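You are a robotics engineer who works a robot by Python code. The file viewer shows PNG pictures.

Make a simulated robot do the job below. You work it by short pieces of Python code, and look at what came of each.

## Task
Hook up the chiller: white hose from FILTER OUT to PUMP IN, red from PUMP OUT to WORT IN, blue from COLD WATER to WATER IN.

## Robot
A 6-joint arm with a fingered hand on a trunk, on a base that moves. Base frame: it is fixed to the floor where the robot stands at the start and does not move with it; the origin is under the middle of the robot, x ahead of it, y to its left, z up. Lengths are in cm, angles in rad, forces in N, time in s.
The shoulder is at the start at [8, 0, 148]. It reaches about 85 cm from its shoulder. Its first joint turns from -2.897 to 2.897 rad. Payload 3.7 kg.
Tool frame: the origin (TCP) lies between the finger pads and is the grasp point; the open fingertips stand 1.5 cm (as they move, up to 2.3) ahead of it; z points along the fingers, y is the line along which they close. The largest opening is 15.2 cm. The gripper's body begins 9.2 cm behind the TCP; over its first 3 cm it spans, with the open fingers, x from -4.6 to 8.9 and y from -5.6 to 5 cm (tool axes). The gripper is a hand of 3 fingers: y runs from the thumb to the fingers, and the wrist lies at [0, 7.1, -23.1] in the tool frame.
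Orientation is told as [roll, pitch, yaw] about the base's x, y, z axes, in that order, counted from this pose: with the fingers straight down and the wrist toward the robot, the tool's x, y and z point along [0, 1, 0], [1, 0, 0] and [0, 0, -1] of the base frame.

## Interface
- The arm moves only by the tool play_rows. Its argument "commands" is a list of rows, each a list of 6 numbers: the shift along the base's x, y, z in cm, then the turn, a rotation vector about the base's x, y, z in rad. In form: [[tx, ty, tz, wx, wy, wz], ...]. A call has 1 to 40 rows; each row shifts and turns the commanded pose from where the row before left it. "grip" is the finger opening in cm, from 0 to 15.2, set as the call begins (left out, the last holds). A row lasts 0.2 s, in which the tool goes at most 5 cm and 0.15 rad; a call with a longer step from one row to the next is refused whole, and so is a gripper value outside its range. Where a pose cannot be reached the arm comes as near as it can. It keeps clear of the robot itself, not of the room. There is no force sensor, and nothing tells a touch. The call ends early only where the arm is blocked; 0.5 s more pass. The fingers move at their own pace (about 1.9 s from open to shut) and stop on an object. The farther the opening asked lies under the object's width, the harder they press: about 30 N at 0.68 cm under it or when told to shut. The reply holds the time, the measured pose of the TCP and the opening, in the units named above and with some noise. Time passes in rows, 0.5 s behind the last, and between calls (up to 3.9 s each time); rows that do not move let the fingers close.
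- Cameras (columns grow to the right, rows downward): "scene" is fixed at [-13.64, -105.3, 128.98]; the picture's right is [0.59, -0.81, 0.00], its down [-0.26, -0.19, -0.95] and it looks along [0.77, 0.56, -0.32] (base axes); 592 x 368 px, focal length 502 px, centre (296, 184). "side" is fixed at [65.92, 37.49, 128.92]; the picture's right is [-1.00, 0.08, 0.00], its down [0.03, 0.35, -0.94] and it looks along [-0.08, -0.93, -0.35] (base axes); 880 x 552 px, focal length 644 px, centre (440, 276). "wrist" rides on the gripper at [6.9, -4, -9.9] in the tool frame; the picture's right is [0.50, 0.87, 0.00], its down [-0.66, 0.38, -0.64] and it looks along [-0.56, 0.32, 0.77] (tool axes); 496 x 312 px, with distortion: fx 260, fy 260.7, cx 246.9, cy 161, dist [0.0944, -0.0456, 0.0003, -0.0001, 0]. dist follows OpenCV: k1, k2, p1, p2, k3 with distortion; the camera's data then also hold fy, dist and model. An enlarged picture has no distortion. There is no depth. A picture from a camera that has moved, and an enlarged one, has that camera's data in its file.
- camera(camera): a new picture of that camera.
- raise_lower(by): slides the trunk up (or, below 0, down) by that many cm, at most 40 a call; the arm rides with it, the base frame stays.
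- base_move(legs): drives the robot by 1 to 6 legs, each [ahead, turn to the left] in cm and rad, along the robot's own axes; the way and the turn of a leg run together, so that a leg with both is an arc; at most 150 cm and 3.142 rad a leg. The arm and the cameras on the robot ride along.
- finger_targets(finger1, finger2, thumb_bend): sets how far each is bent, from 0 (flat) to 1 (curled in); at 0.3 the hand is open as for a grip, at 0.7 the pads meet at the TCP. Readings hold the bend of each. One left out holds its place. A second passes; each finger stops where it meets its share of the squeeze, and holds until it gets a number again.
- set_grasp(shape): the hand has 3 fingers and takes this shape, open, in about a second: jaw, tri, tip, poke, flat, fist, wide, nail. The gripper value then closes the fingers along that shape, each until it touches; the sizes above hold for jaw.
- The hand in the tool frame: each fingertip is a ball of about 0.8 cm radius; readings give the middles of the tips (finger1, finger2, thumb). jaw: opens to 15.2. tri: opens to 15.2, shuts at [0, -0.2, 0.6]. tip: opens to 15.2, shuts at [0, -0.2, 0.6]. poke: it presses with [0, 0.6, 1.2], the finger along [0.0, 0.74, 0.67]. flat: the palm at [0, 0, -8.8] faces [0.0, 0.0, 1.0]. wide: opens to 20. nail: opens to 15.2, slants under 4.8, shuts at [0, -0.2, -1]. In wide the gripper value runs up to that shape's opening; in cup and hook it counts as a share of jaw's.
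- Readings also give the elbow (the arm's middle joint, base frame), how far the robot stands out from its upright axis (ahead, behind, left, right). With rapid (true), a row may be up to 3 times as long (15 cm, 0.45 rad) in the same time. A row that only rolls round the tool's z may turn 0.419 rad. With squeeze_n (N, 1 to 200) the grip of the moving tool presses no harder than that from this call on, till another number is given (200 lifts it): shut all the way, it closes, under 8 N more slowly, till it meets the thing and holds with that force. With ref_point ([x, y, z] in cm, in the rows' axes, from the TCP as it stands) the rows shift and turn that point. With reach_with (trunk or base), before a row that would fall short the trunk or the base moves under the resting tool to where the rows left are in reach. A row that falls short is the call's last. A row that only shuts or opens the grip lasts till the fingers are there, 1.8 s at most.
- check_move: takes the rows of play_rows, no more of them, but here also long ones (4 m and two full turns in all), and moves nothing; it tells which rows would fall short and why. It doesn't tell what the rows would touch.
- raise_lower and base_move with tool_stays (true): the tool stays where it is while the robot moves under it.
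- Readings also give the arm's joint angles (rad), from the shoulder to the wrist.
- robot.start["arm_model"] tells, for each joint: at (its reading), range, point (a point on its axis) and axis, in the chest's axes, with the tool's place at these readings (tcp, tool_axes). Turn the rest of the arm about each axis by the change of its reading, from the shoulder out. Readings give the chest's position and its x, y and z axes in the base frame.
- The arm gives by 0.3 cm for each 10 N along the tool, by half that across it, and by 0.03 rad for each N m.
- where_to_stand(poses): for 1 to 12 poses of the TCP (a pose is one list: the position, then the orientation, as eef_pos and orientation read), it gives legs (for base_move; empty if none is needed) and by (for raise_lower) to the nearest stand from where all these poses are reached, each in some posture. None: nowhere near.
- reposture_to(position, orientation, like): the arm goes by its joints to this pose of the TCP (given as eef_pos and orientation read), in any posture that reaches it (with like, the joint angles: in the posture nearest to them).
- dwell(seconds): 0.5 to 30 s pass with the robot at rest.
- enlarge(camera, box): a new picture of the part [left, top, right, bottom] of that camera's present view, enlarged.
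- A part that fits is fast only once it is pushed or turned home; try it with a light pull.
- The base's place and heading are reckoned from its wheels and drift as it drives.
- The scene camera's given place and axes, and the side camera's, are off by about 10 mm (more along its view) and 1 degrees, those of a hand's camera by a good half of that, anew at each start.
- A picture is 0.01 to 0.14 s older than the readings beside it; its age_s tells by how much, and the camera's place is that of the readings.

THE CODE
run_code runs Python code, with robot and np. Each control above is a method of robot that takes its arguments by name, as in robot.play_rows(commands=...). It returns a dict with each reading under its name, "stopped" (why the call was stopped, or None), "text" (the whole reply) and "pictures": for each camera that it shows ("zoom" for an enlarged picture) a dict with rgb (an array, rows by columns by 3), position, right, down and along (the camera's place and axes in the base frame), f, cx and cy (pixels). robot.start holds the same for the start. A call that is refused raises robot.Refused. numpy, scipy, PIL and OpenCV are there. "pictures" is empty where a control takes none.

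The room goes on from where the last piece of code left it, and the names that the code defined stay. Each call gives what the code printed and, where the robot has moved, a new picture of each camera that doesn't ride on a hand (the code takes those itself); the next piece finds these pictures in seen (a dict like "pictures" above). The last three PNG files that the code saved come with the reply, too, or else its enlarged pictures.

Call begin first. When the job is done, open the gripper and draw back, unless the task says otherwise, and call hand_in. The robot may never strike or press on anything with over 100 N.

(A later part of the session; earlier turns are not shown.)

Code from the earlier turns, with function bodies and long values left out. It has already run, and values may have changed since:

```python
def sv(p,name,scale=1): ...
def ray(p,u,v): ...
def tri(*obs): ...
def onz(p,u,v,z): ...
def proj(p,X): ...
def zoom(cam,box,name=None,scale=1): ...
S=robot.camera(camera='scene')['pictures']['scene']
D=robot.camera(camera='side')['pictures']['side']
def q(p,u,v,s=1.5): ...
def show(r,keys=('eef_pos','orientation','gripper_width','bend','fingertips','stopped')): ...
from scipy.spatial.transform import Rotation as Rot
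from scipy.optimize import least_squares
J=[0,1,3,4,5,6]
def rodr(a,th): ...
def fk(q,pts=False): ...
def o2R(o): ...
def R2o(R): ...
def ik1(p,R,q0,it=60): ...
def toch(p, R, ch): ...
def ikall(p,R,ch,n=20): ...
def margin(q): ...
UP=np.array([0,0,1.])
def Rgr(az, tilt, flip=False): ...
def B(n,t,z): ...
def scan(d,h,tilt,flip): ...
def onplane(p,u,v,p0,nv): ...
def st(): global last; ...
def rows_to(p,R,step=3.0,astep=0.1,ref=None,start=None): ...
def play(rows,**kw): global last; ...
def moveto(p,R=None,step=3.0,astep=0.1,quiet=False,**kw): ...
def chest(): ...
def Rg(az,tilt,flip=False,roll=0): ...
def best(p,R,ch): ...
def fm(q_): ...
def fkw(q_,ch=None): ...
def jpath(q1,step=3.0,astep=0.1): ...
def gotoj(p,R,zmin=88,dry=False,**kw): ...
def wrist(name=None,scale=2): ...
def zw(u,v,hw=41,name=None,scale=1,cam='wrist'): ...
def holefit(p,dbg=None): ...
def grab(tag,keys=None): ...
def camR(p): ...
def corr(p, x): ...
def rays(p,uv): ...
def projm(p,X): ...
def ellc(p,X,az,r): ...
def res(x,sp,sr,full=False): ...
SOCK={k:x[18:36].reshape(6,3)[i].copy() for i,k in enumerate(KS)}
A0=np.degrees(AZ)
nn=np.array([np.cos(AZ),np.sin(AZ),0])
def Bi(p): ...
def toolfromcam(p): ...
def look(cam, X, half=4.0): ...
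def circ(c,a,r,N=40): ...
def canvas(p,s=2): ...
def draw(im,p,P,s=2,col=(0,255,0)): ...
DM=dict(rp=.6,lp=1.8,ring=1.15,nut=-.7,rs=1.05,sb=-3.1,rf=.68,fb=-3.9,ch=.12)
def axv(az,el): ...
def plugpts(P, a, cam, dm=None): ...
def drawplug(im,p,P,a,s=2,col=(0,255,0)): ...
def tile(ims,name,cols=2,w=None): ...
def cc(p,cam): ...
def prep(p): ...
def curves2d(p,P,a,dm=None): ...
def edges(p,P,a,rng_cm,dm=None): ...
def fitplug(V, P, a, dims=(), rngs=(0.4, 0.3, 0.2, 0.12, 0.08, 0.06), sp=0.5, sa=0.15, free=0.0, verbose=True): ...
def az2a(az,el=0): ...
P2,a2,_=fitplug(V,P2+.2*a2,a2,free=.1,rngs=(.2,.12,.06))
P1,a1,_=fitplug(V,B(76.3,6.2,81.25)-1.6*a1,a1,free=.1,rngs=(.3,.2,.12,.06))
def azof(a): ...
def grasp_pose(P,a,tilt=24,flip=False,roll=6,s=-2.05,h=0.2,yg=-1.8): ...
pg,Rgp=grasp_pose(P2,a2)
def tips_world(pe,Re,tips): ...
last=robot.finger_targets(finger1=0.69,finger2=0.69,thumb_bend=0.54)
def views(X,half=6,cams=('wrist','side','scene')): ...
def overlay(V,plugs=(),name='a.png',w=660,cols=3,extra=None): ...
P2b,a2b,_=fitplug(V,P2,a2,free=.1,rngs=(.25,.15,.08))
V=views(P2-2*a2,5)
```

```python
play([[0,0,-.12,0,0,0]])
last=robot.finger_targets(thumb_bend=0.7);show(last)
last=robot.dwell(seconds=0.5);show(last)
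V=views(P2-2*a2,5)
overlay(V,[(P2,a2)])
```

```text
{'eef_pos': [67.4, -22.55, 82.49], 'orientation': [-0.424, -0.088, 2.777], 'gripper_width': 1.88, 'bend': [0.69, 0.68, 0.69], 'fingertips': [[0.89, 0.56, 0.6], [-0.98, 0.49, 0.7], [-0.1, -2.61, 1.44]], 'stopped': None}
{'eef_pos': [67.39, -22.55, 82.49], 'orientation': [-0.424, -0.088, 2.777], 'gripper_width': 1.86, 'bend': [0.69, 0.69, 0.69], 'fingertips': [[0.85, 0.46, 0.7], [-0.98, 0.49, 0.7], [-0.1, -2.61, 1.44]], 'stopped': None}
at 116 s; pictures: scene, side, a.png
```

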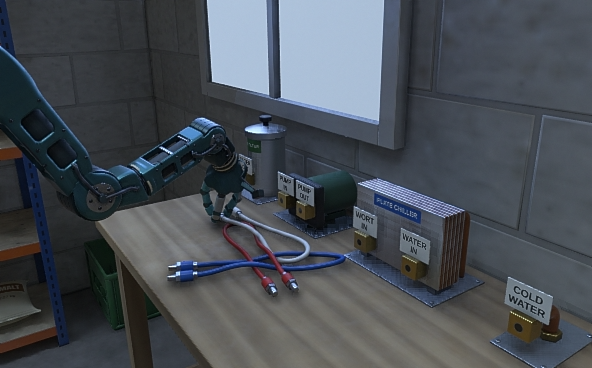

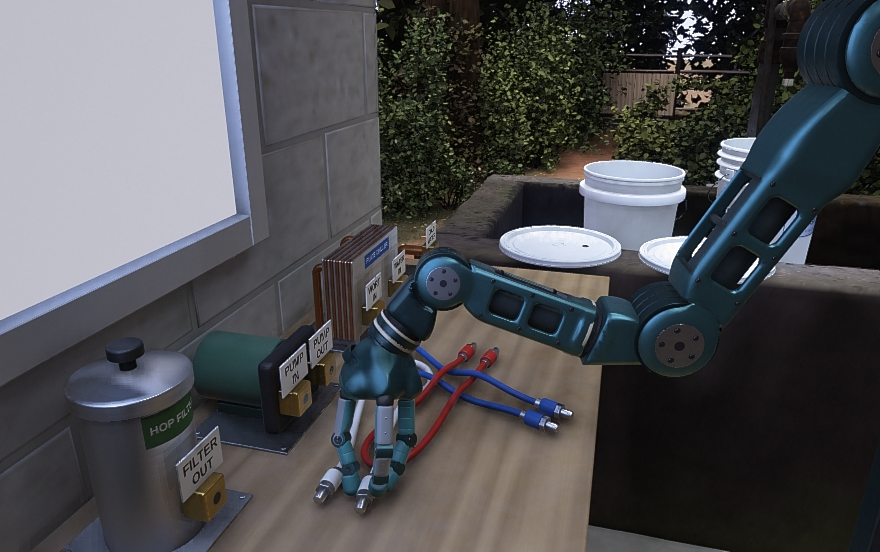

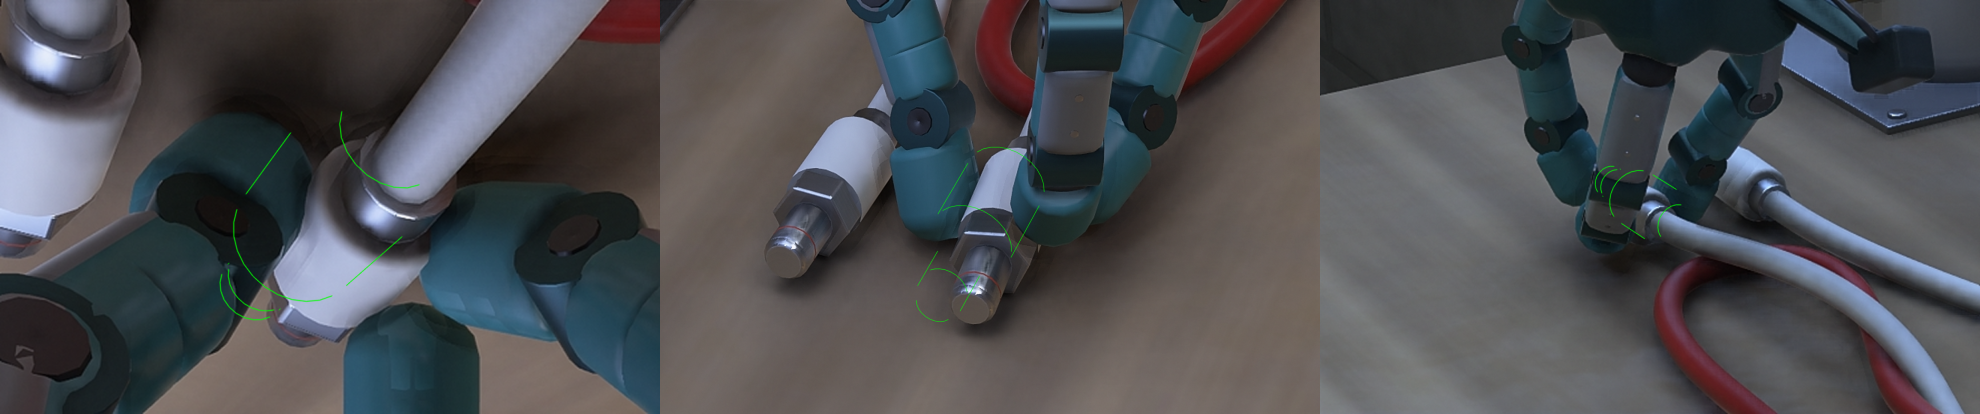

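```python
play([[0,0,.3,0,0,0]]*5);show(last)
V=views(P2-2*a2+UP,5)
overlay(V,[])
```

```text
{'eef_pos': [67.14, -22.42, 83.43], 'orientation': [-0.421, -0.107, 2.779], 'gripper_width': 1.92, 'bend': [0.68, 0.68, 0.69], 'fingertips': [[0.99, 0.6, 0.68], [-0.98, 0.48, 0.77], [-0.1, -2.61, 1.44]], 'stopped': None}
at 117 s; pictures: scene, side, a.png
```

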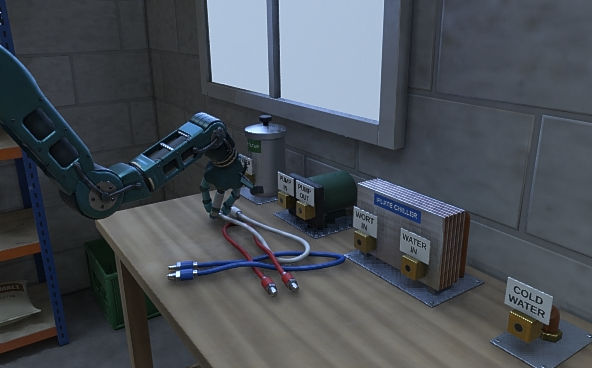

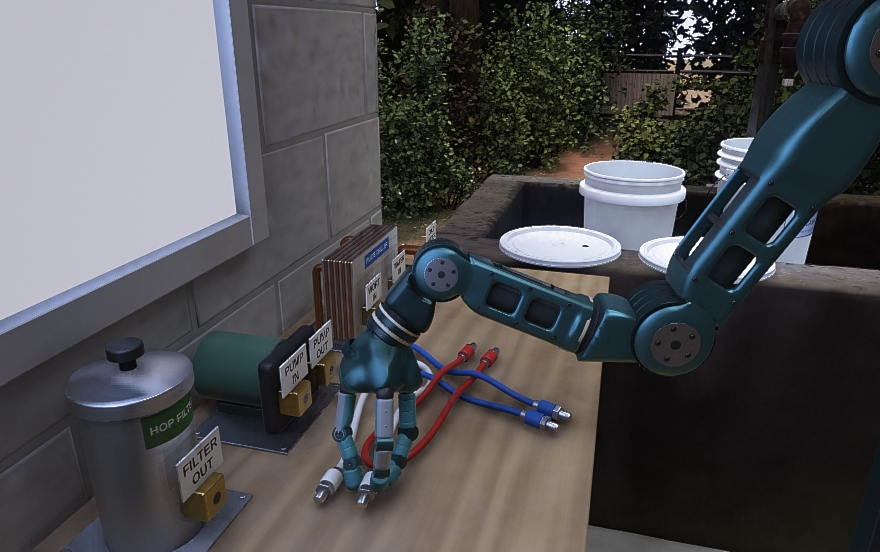

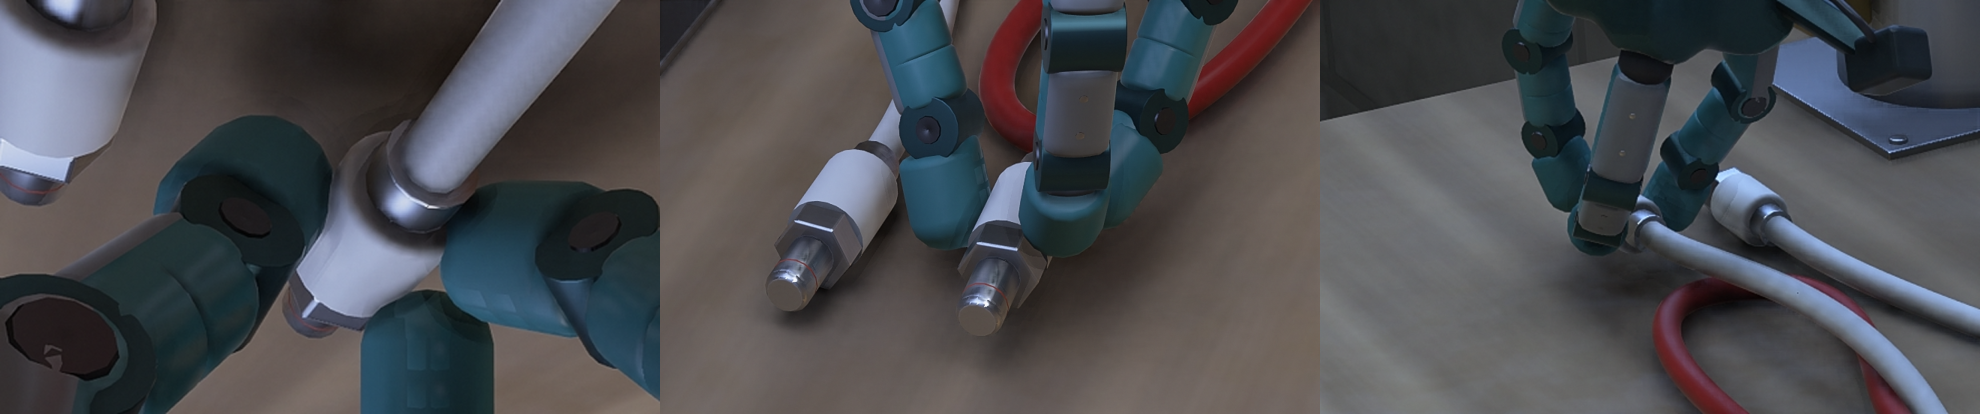

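```python
def multifit(V,P,a,da=8,dp=0.3,n=8,free=.08,seed=0):
    g=np.random.default_rng(seed);bst=None
    for i in range(n):
        a_=a if i==0 else Rot.from_rotvec(g.normal(size=3)*np.radians(da)*.6).apply(a)
        P_=P if i==0 else P+g.normal(size=3)*dp*.6+1.5*(a_-a)
        P_,a_,_=fitplug(V,P_,a_,free=free*.3,rngs=(.35,.22,.12),verbose=False,sp=1,sa=.3)
        sc=0
        for p in V:
            E,N,ok,s_=edges(p,P_,a_,.12);e=((curves2d(p,P_,a_)[0]-E)*N).sum(1)/s_
            sc+=(ok*np.exp(-(e/.08)**2)).sum()
        if bst is None or sc>bst[0]:bst=(sc,P_,a_)
    print('score',round(bst[0],1),end=' ')
    return fitplug(V,bst[1],bst[2],free=free,rngs=(.15,.1,.06))[:2]
def intool(V,P,a):
    pe,Re=V[0]['tool'];Pt,at=Re.T@(P-pe),Re.T@a;print('in tool',Pt,at.round(3).tolist());return Pt,at
P,a=multifit(V,P2+B(-.8,0,1.1),az2a(97,-3))
Pt,at=intool(V,P,a)
overlay(V,[(P,a)])
last=robot.dwell(seconds=5);show(last)
V2=views(P-2*a,5);P_,a_,_=fitplug(V2,P,a,free=.08,rngs=(.2,.1,.06));intool(V2,P_,a_)
```

```text
score 85.5 P [71.47  4.8  82.05] az 96.3 el -0.9 n [59, 46, 9] off [0.04, 0.0, 0.01, 0.14, 0.01, -0.03] {}
in tool [-1.5  -0.82  2.11] [-0.895, 0.114, 0.431]
{'eef_pos': [67.14, -22.42, 83.42], 'orientation': [-0.421, -0.107, 2.779], 'gripper_width': 1.86, 'bend': [0.69, 0.68, 0.69], 'fingertips': [[0.91, 0.46, 0.64], [-0.96, 0.47, 0.67], [-0.1, -2.61, 1.44]], 'stopped': None}
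P [71.43  4.89 82.06] az 96.5 el -0.2 n [52, 47, 12] off [0.05, -0.04, 0.01, 0.07, 0.04, -0.03] {}
in tool [-1.58 -0.78  2.13] [-0.9, 0.12, 0.42]
at 123 s; pictures: scene, side, a.png
```

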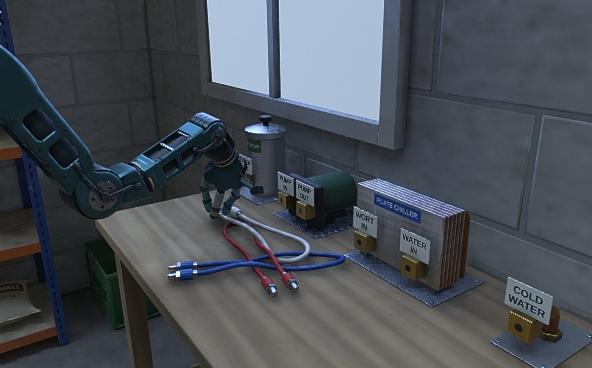

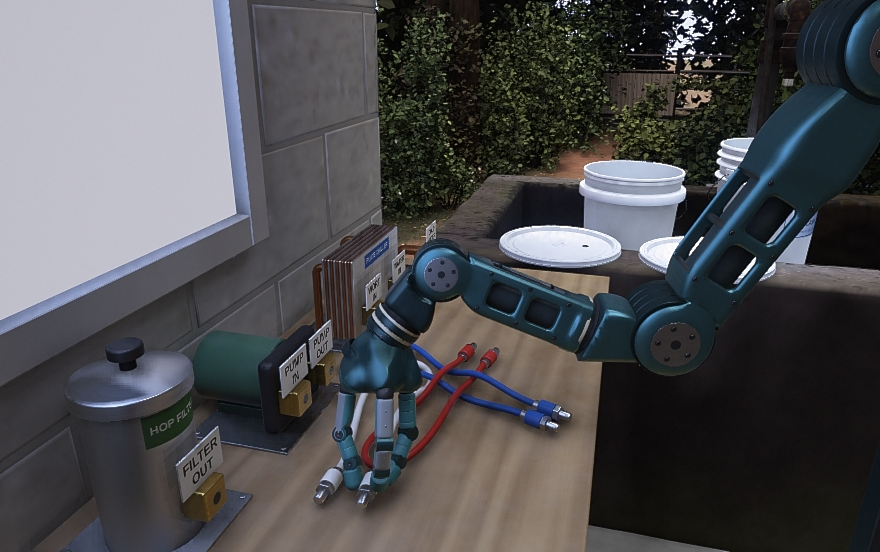

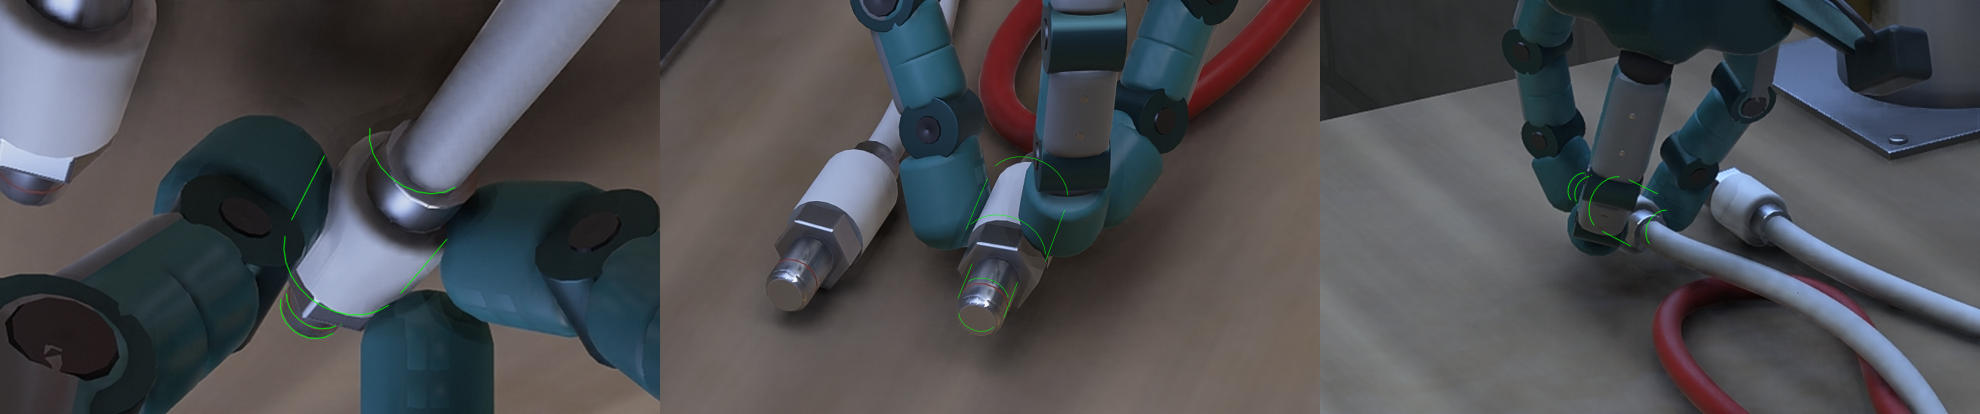

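```python
Pt=np.array([-1.55,-.8,2.12]);at=np.array([-.897,.117,.426]);at/=np.linalg.norm(at)
def tool_for(P,a,roll,Pt_=None,at_=None):
    Pt_=Pt if Pt_ is None else Pt_;at_=at if at_ is None else at_
    y=np.array([0,1.,0]);y=y-at_*(y@at_);y/=np.linalg.norm(y)
    u=np.cross(at_,y)
    if u[2]>0:u=-u
    Ft=np.array([at_,np.cross(u,at_),u]).T
    uw=UP-a*(UP@a);uw/=np.linalg.norm(uw)
    Fw=rodr(a,np.radians(roll))@np.array([a,np.cross(uw,a),uw]).T
    R=Fw@Ft.T;return P-R@Pt_,R
def cur():
    w=wrist();return toolfromcam(w)
def path_rows(way,step=1.5,astep=0.08,start=None):
    s=start or cur();rows=[]
    for p,R in way:
        rows+=rows_to(p,R,step,astep,start=s);s=(p,R)
    return rows
def simrows(rows):
    p,R=st();q_=np.array(last['joint angles']);ch=chest();m=9;ez=999
    for r_ in rows:
        p=p+r_[:3];R=Rot.from_rotvec(r_[3:]).as_matrix()@R
        q_,ok=ik1(*toch(p,R,ch),q_)
        if not ok:print('IK fails at',Bi(p),q_[J]);return False
        m=min(m,margin(q_));ez=min(ez,fk(q_,True)[2][2][2]+ch[3])
    print('sim ok: rows',len(rows),'min margin %.2f elbow z %.1f'%(m,ez),'q',q_[J]);return True
way=[tool_for(B(71.5,6,86),az2a(90),6),tool_for(B(74,11,86.5),az2a(50),10),tool_for(B(77,13.2,85.8),az2a(15),20),tool_for(SOCK['filter']-4.0*nn,az2a(0),22)]
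rows=path_rows(way);print(simrows(rows))
print(robot.check_move(commands=[[float(x) for x in r_] for r_ in rows])['text'])
```

```text
sim ok: rows 24 min margin 0.22 elbow z 98.8 q [-0.58  0.74  1.08 -0.47 -1.78 -0.76]
True
every row is in reach
fingertips at the last pose, as now bent (base frame): [[77.5, -13.2, 86.6], [78.9, -14.2, 87.1], [77.2, -16.2, 85.1]]
at 123 s; pictures: scene, side
```

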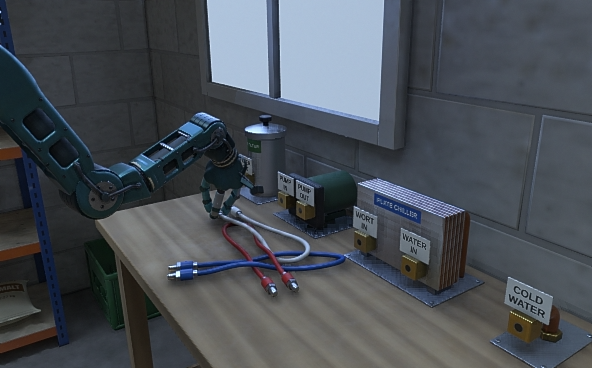

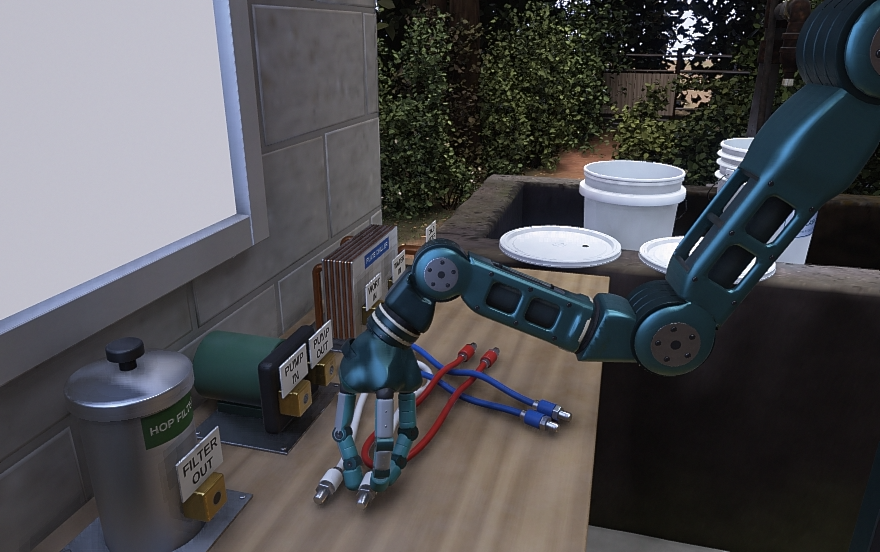

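```python
play(rows);show(last)
pe,Re=cur();P,a=pe+Re@Pt,Re@at;print(Bi(P))
V=views(P+1*a,5)
P,a,_=fitplug(V,P,a,free=.08,rngs=(.3,.2,.1,.06));intool(V,P,a)
overlay(V,[(P,a)],extra=[circ(SOCK['filter'],nn,.73)])
```

```text
{'eef_pos': [77.61, -14.29, 87.28], 'orientation': [-0.395, -0.383, 1.088], 'gripper_width': 0.79, 'bend': [0.69, 0.69, 0.7], 'fingertips': [[0.9, 0.47, 0.54], [-0.94, 0.52, 0.61], [-0.04, -1.51, 1.19]], 'stopped': None}
[79.88 13.18 85.69]
P [80.02 13.17 85.71] az 3.2 el 5.1 n [9, 8, 16] off [0.03, 0.0, -0.01, -0.02, 0.03, 0.01] {}
in tool [-1.68 -0.79  2.16] [-0.91, 0.201, 0.362]
at 128 s; pictures: scene, side, a.png
```

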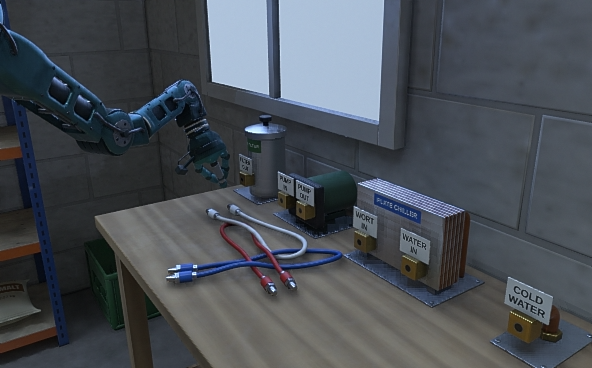

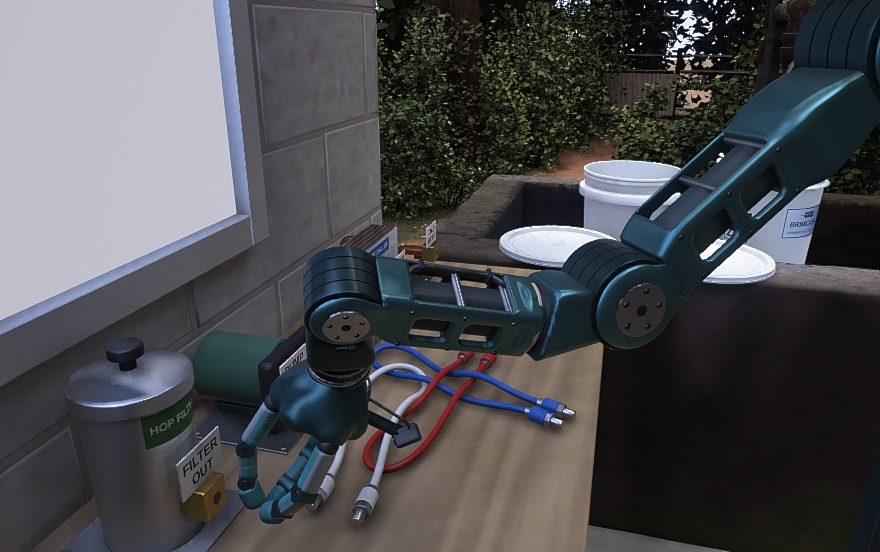

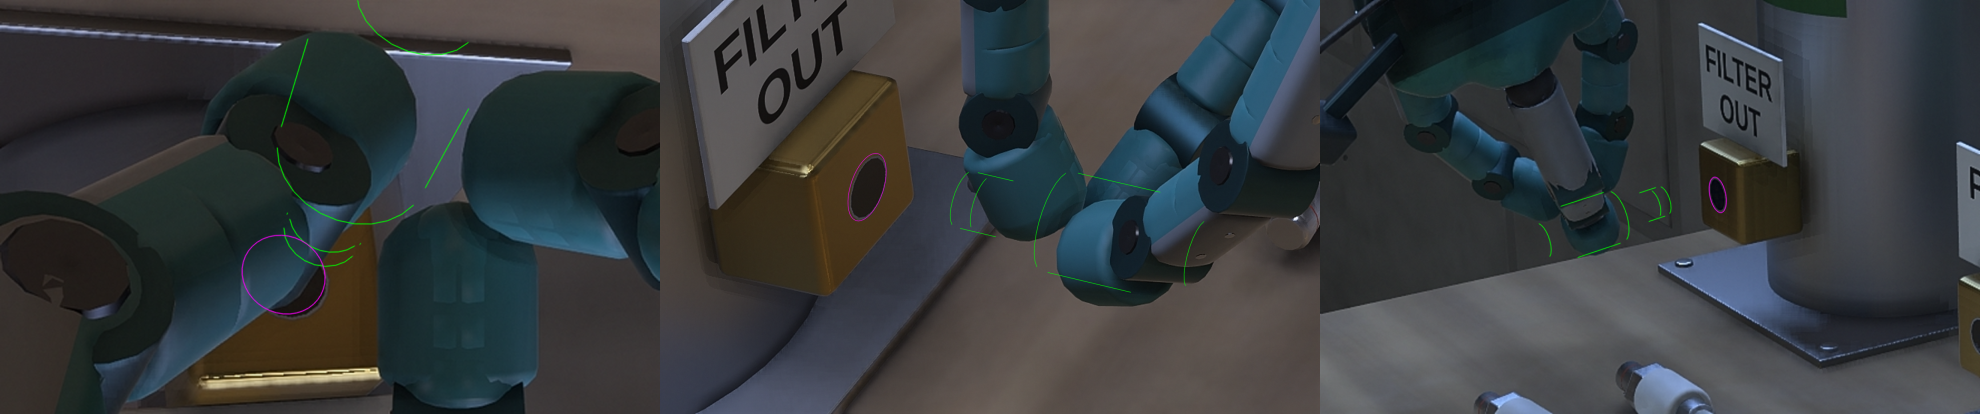

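```python
K3=('gripper_width','bend','fingertips')
moveto(st()[0]-5*nn+3*UP);show(last,K3)
last=robot.dwell(seconds=2);show(last,K3)
for f,t_ in [(None,0.7),(None,0.5),(None,0.7),(None,0.8),(None,0.9),(None,0.55),(0.75,0.55),(0.8,0.55),(0.69,0.55)]:
    kw={'thumb_bend':t_}
    if f: kw.update(finger1=f,finger2=f)
    last=robot.finger_targets(**kw);last=robot.dwell(seconds=0.5);print(f,t_,end=' ');show(last,K3)
```

```text
at [ 72.76 -12.36  90.24] err [-0.16  0.19 -0.04] aerr [0.0, -0.0, 0.003] q [-0.639, 0.635, 0.0, 1.407, -0.513, -2.007, -0.826] chz 129.35
{'gripper_width': 0.79, 'bend': [0.69, 0.69, 0.7], 'fingertips': [[0.89, 0.52, 0.59], [-0.94, 0.52, 0.61], [-0.04, -1.51, 1.19]]}
{'gripper_width': 0.79, 'bend': [0.69, 0.69, 0.7], 'fingertips': [[0.89, 0.52, 0.59], [-0.94, 0.52, 0.61], [-0.04, -1.51, 1.19]]}
None 0.7 {'gripper_width': 0.15, 'bend': [0.69, 0.69, 0.7], 'fingertips': [[0.89, 0.52, 0.59], [-0.94, 0.52, 0.61], [-0.03, -0.94, 0.6]]}
None 0.5 {'gripper_width': 3.67, 'bend': [0.69, 0.69, 0.5], 'fingertips': [[0.89, 0.52, 0.59], [-0.94, 0.52, 0.61], [0.07, -4.5, 0.6]]}
None 0.7 {'gripper_width': 0.1, 'bend': [0.69, 0.69, 0.7], 'fingertips': [[0.89, 0.52, 0.59], [-0.94, 0.52, 0.61], [0.0, -0.95, 0.59]]}
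None 0.8 {'gripper_width': 0.42, 'bend': [0.69, 0.68, 0.84], 'fingertips': [[0.89, 0.47, 0.62], [-0.84, 0.52, 0.59], [0.06, 1.06, -0.82]]}
None 0.9 {'gripper_width': 2.38, 'bend': [0.69, 0.69, 0.92], 'fingertips': [[0.89, 0.47, 0.62], [-0.84, 0.52, 0.59], [-0.04, 2.23, -2.86]]}
None 0.55 {'gripper_width': 2.77, 'bend': [0.69, 0.69, 0.55], 'fingertips': [[0.89, 0.47, 0.62], [-0.84, 0.52, 0.59], [0.04, -3.7, 0.56]]}
0.75 0.55 {'gripper_width': 2.51, 'bend': [0.71, 0.71, 0.55], 'fingertips': [[0.62, 0.3, 0.46], [-0.54, 0.4, 0.37], [0.04, -3.7, 0.56]]}
0.8 0.55 {'gripper_width': 2.52, 'bend': [0.72, 0.72, 0.55], 'fingertips': [[0.52, 0.29, 0.06], [-0.6, 0.32, 0.07], [0.04, -3.7, 0.56]]}
0.69 0.55 {'gripper_width': 2.78, 'bend': [0.69, 0.69, 0.55], 'fingertips': [[0.92, 0.44, 0.7], [-0.89, 0.54, 0.61], [0.04, -3.7, 0.56]]}
at 146 s; pictures: scene, side
```

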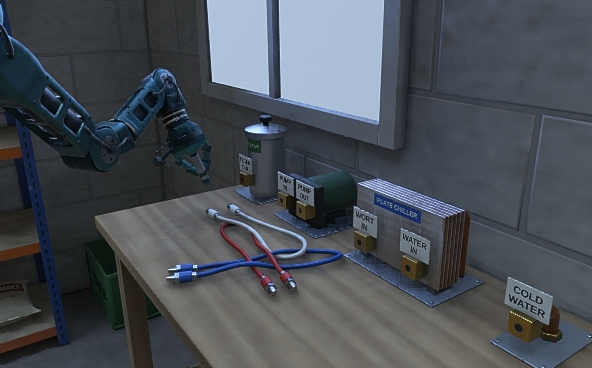

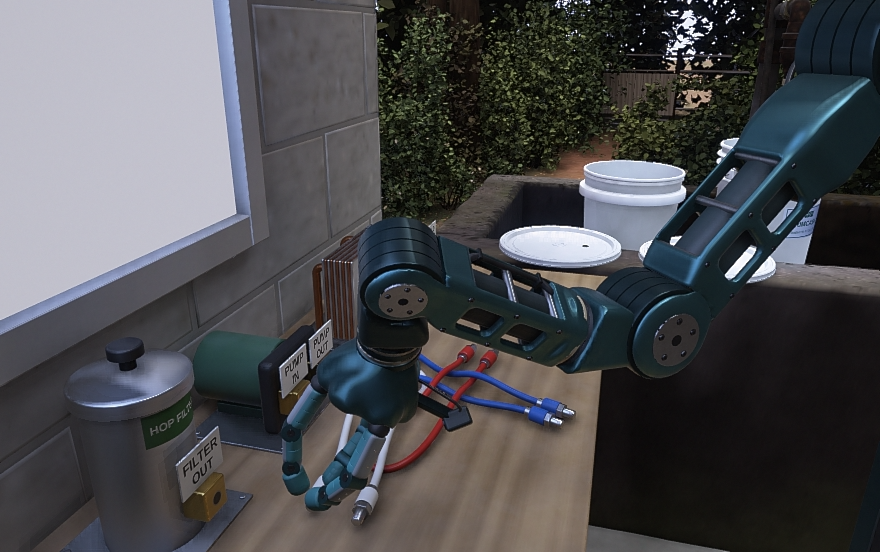

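```python
last=robot.finger_targets(finger1=0.685,finger2=0.685,thumb_bend=0.52)
gotoj(B(69,2,87),Rg(A0+88,20,0,-4),zmin=85)
Dc=cc(D,'side');Sc=cc(S,'scene')
tip=onz(Dc,358,519,81.15);bk=onz(Dc,373,489,81.15);a=(tip-bk)/np.linalg.norm(tip-bk);print(Bi(tip),azof(a)-A0)
V=views(tip-3.5*a,6)
P2,a2=multifit(V,tip-1.6*a,a)
overlay(V,[(P2,a2)])
```

```text
jpath 20 min z 86.9 max n 72.8 q [-0.27  0.26  1.87  0.05 -1.3  -2.71]
at [ 65.38 -22.28  87.01] err [-0.01 -0.17  0.01] aerr [-0.003, 0.0, 0.0] q [-0.262, 0.264, 0.0, 1.869, 0.049, -1.304, -2.719] chz 129.35
[71.17  7.51 81.15] 92.3827441507514
score 138.6 P [71.18  6.47 81.04] az 91.3 el -2.9 n [66, 74, 74] off [0.07, -0.07, -0.07, -0.11, -0.03, -0.0] {}
at 152 s; pictures: scene, side, a.png
```

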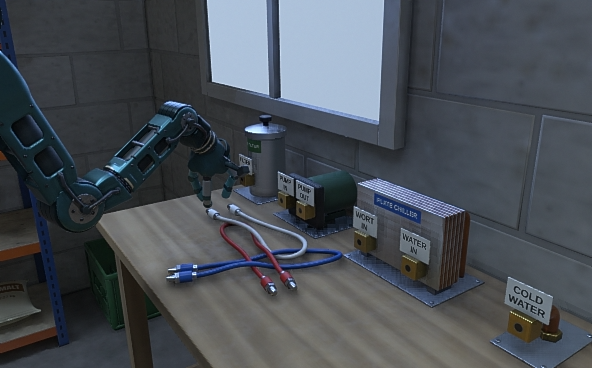

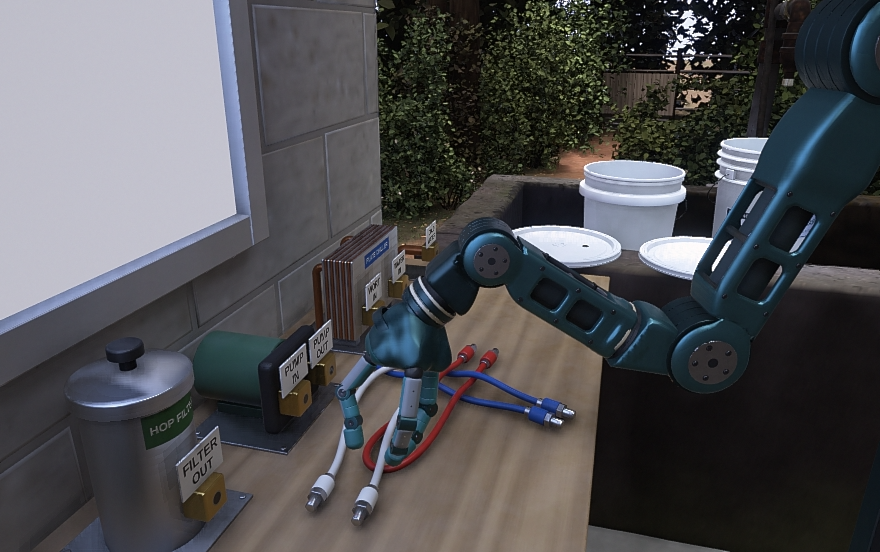

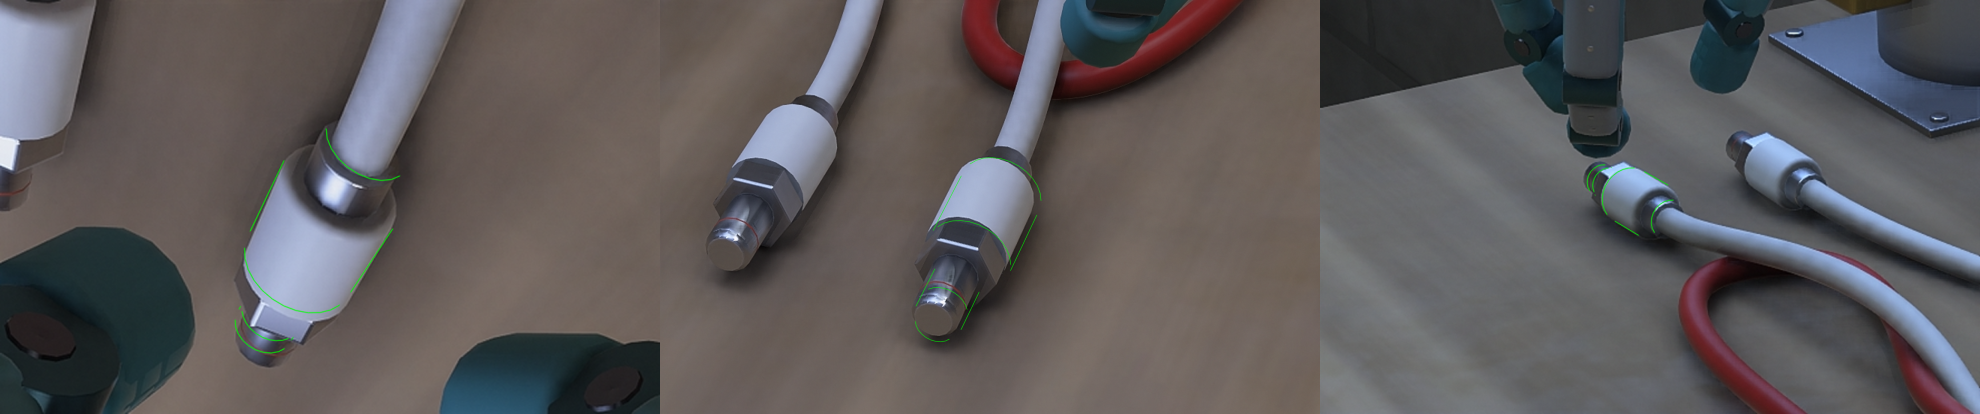

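```python
def grasp2(P,a,tilt=20,flip=False,roll=-8,s=-2.0,zlow=80.95,gap=0.15):
    tips=np.array([[.93,.53,.6],[-.93,.53,.6]])
    R=Rg(azof(a),tilt,flip,-roll if flip else roll)
    ah=np.array([a[0],a[1],0]);ah/=np.linalg.norm(ah);side=np.cross(UP,ah)*(-1 if flip else 1)
    tw=tips@R.T;mid=tw.mean(0)
    pe=P+s*a+side*(1.86+gap)-mid
    pe[2]=zlow-tw[:,2].min()
    return pe,R
pg,Rgp=grasp2(P2,a2)
print(tips_world(pg,Rgp,last['fingertips']),Bi(P2-2*a2))
moveto(pg+2.5*UP,Rgp,step=1.5)
pe,Re=cur();d=pg-pe;print(d)
play([[d[0]/2,d[1]/2,-.5,0,0,0]]*2+[[0,0,(d[2]+1)/5,0,0,0]]*5);show(last)
pe,Re=cur();print(pe-pg)
V=views(P2-2*a2,5)
last=robot.finger_targets(thumb_bend=0.75);show(last)
last=robot.dwell(seconds=0.5);show(last)
V+=views(P2-2*a2,5)
overlay(V,[]);print(V[3]['tool'][0]-pg)
```

```text
[[69.15  3.45 80.96]
 [69.11  5.45 81.53]
 [74.01  4.57 81.9 ]] [71.23  4.47 81.14]
at [ 66.94 -20.15  84.34] err [ 0.14  0.11 -0.06] aerr [0.002, 0.001, -0.001] q [-0.309, 0.236, 0.0, 1.778, 0.049, -1.117, -2.744] chz 129.35
[-0.25 -0.14 -2.57]
{'eef_pos': [66.75, -20.4, 81.84], 'orientation': [-0.355, 0.138, 2.808], 'gripper_width': 3.44, 'bend': [0.68, 0.68, 0.52], 'fingertips': [[1.01, 0.66, 0.54], [-1.06, 0.58, 0.69], [-0.02, -4.3, 0.65]], 'stopped': None}
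[-0.19  0.05 -0.03]
{'eef_pos': [66.75, -20.46, 82.03], 'orientation': [-0.355, 0.141, 2.807], 'gripper_width': 1.66, 'bend': [0.66, 0.65, 0.67], 'fingertips': [[1.31, 0.75, 0.75], [-1.41, 0.77, 0.77], [0.02, -2.12, 0.99]], 'stopped': None}
{'eef_pos': [66.74, -20.47, 82.06], 'orientation': [-0.355, 0.141, 2.807], 'gripper_width': 1.66, 'bend': [0.66, 0.66, 0.67], 'fingertips': [[1.35, 0.78, 0.82], [-1.32, 0.72, 0.75], [0.01, -2.17, 0.97]], 'stopped': None}
[-0.11 -0.16  0.23]
at 157 s; pictures: scene, side, a.png
```

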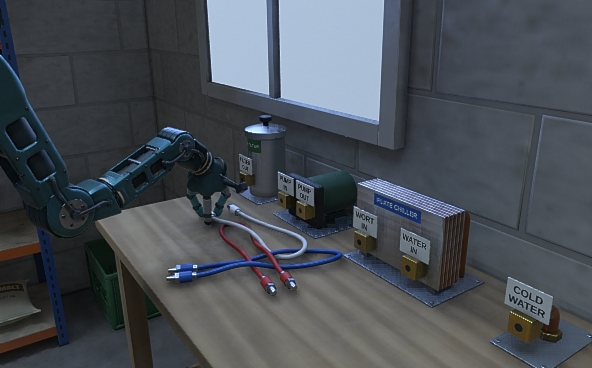

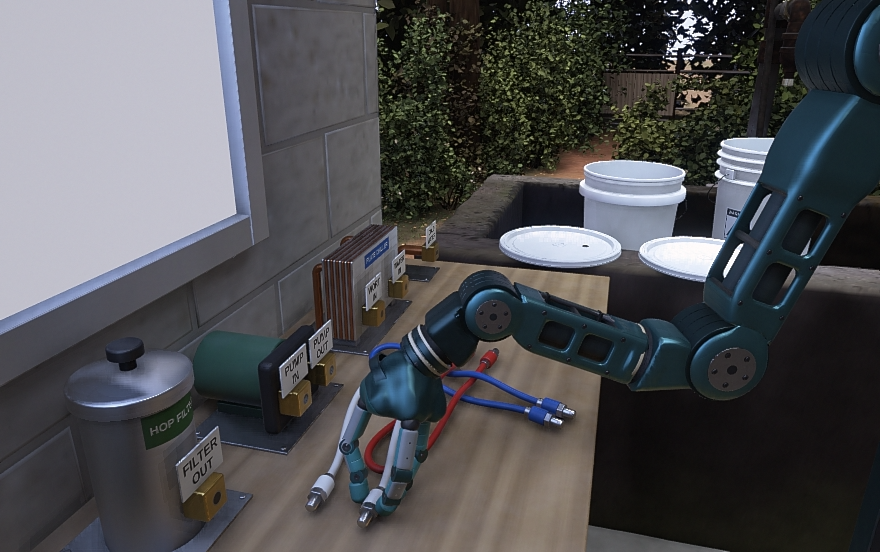

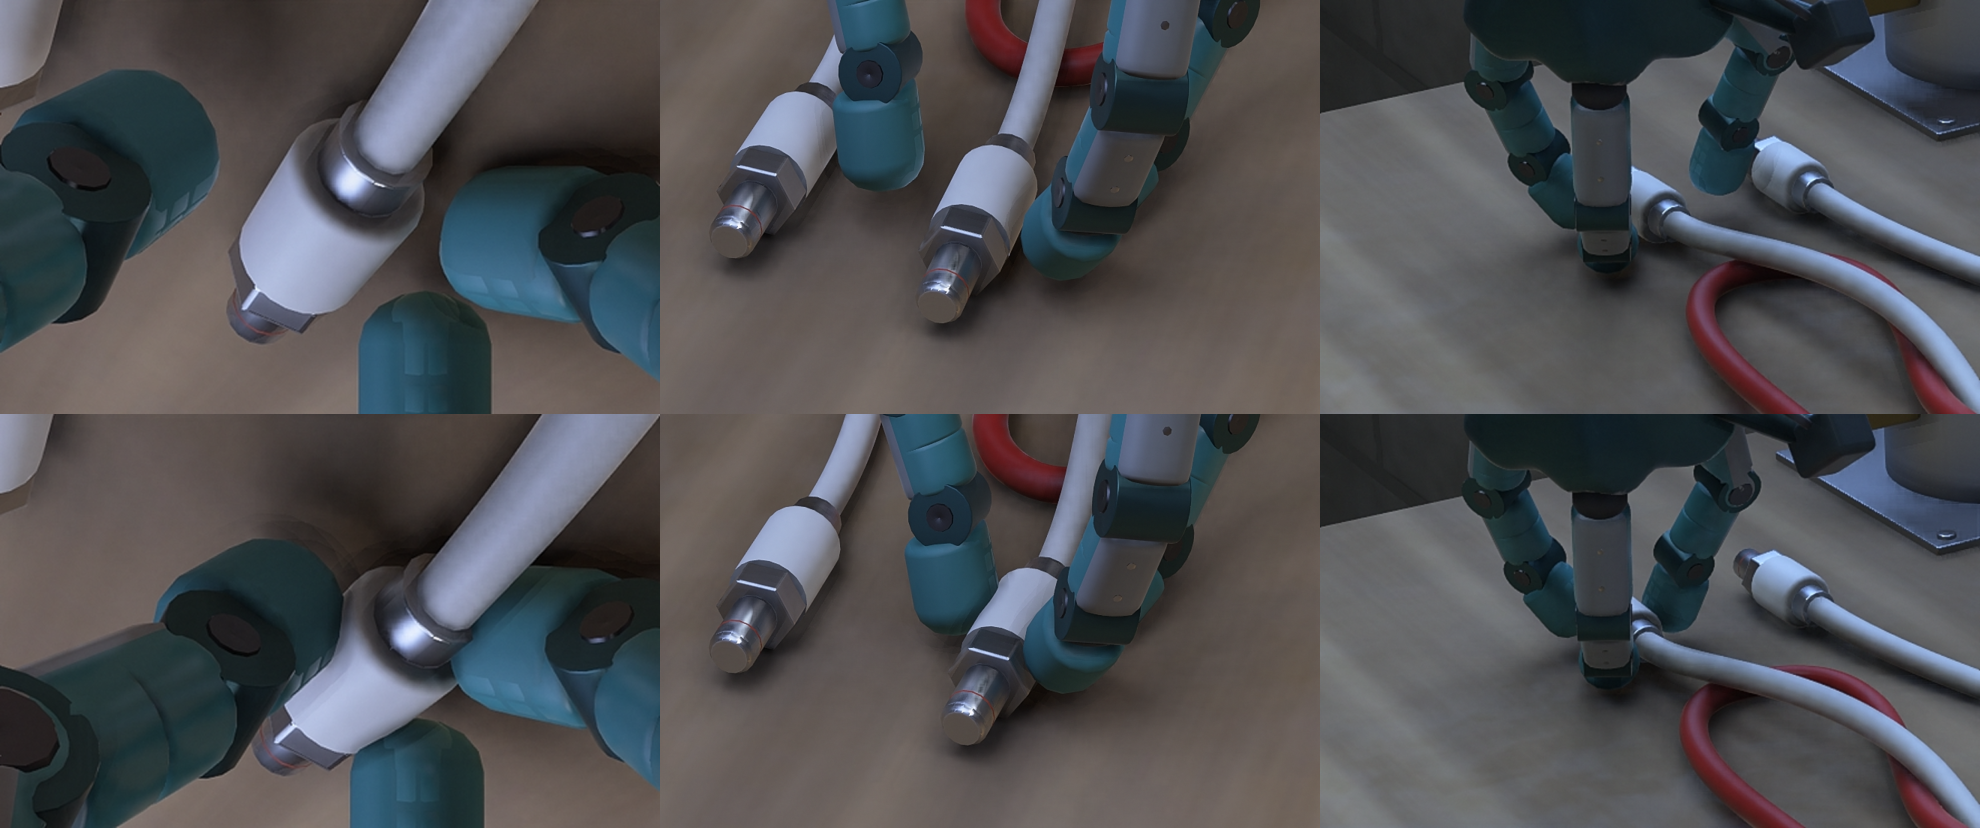

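```python
def wt(half=5.5):
    pe,Re=cur();return look('wrist',pe+Re@np.array([-.3,-.9,.9]),half)
ims=[]
for i in range(3):
    play([[0,0,.5,0,0,0]]*3);show(last,('eef_pos',)+K3);ims.append(canvas(wt()))
tile(ims,'a.png',3,660)
pe,Re=cur();P,a=pe+Re@np.array([-1.9,-.7,1.5]),Re@np.array([-.93,0,.36])
V=views(P-2*a,5);P,a=multifit(V,P,a/np.linalg.norm(a));Pt,at=intool(V,P,a);overlay(V,[(P,a)],'b.png')
```

```text
{'eef_pos': [66.52, -20.45, 83.4], 'gripper_width': 1.68, 'bend': [0.66, 0.66, 0.67], 'fingertips': [[1.35, 0.78, 0.82], [-1.32, 0.72, 0.75], [0.01, -2.17, 0.97]]}
{'eef_pos': [66.73, -20.39, 84.96], 'gripper_width': 1.68, 'bend': [0.66, 0.66, 0.67], 'fingertips': [[1.35, 0.78, 0.82], [-1.32, 0.72, 0.75], [0.01, -2.17, 0.97]]}
{'eef_pos': [66.74, -20.44, 86.48], 'gripper_width': 1.69, 'bend': [0.66, 0.66, 0.67], 'fingertips': [[1.25, 0.81, 0.76], [-1.32, 0.72, 0.75], [-0.01, -2.05, 1.05]]}
score 73.5 P [70.18  6.28 85.87] az 86.4 el 2.4 n [37, 39, 17] off [-0.03, -0.07, 0.08, -0.03, -0.03, -0.01] {}
in tool [-1.79 -0.63  1.35] [-0.944, -0.09, 0.318]
at 165 s; pictures: scene, side, a.png, b.png
```

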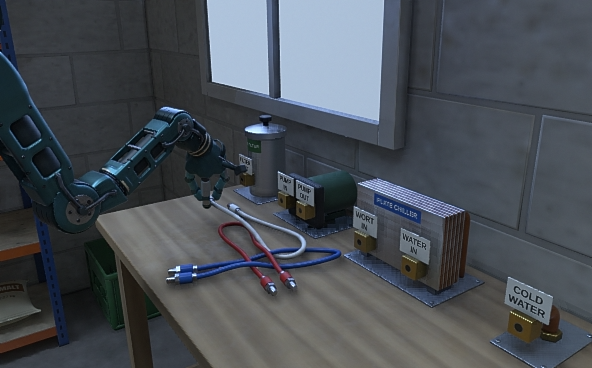

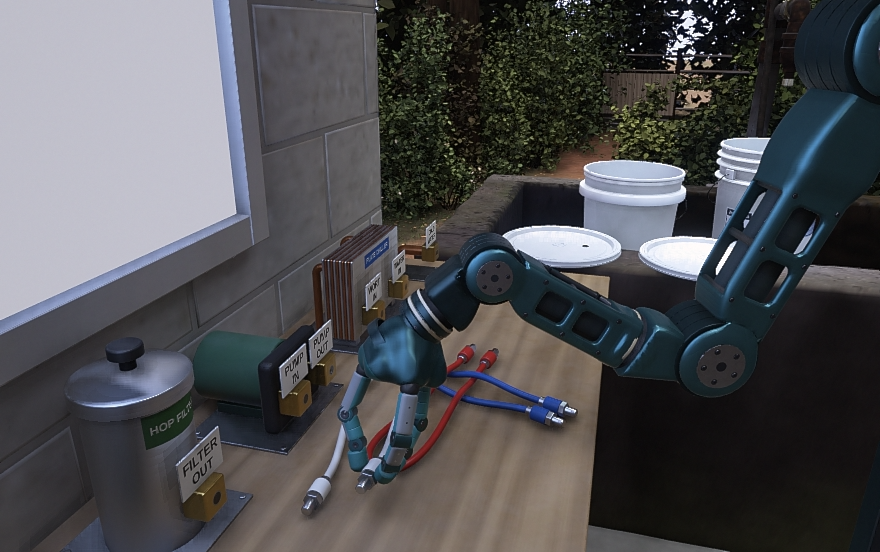

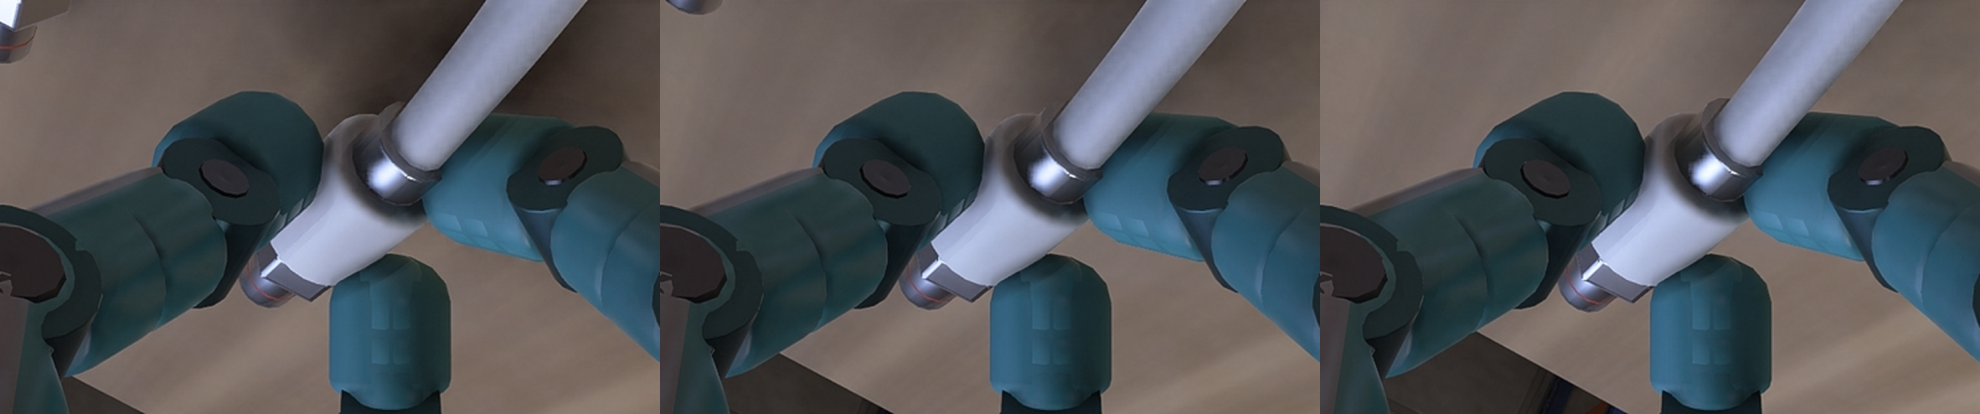

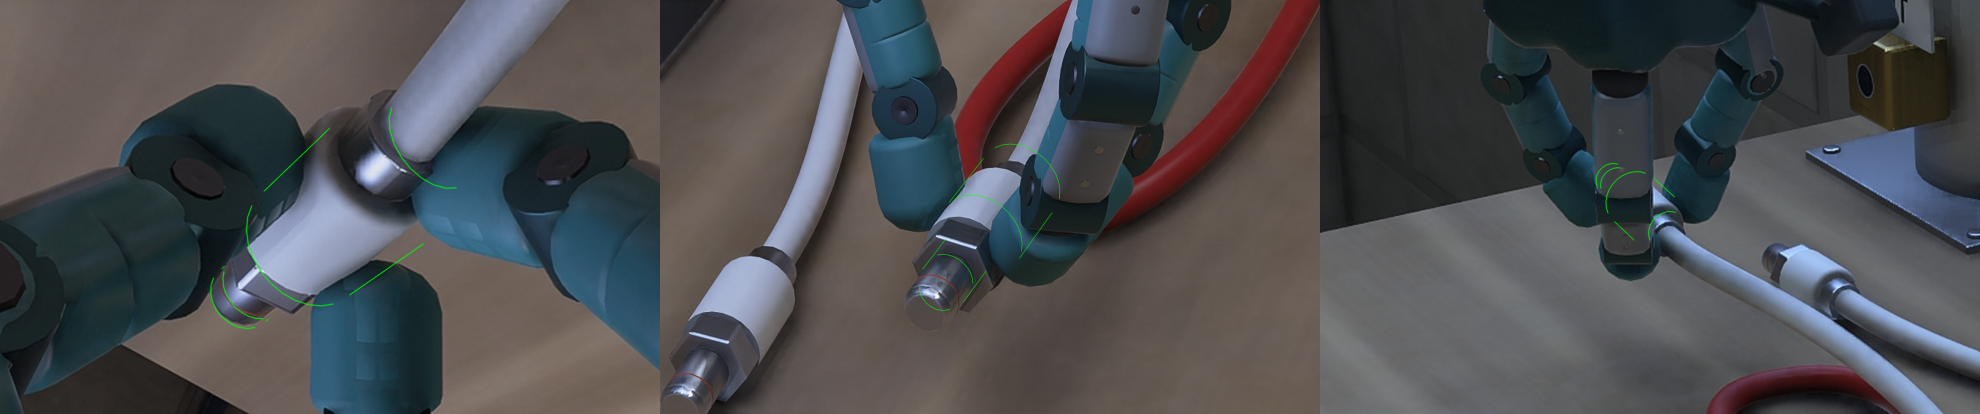

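```python
def seed(V,pts,w=660,P=None,a=None):
    # pts: (view index, u, v in a tile of width w, s along the axis)
    obs=[]
    for i,u,v,s in pts:
        p=V[i];H,W=p['rgb'].shape[:2];h=int(w*552/880);o,d=ray(p,(u+.5)*W/w-.5,(v+.5)*H/h-.5);obs.append((o,np.eye(3)-np.outer(d,d),s))
    def rs(x):return np.concatenate([M@(x[:3]+s*axv(x[3],x[4])-o) for o,M,s in obs])
    so=least_squares(rs,np.r_[P,np.arctan2(a[1],a[0]),0]);x=so.x
    print('seed',Bi(x[:3]),'az %.1f el %.1f'%(np.degrees(x[3])-A0,np.degrees(x[4])),'res',np.abs(so.fun).max().round(2));return x[:3],axv(x[3],x[4])
P,a=seed(V,[(0,403,128,-4.1),(0,237,298,1.55),(1,272,310,1.6),(2,347,222,-4.1)],P=P,a=a)
P,a,_=fitplug(V,P,a,free=.08,rngs=(.15,.1,.06));Pt,at=intool(V,P,a);overlay(V,[(P,a)],'b.png')
```

```text
seed [70.24  6.65 85.72] az 89.6 el 0.4 res 0.12
P [70.23  6.78 85.65] az 89.8 el -0.3 n [31, 29, 11] off [0.04, -0.04, -0.02, -0.02, -0.08, -0.01] {}
in tool [-2.18 -0.66  1.73] [-0.934, -0.024, 0.357]
at 165 s; pictures: b.png
```

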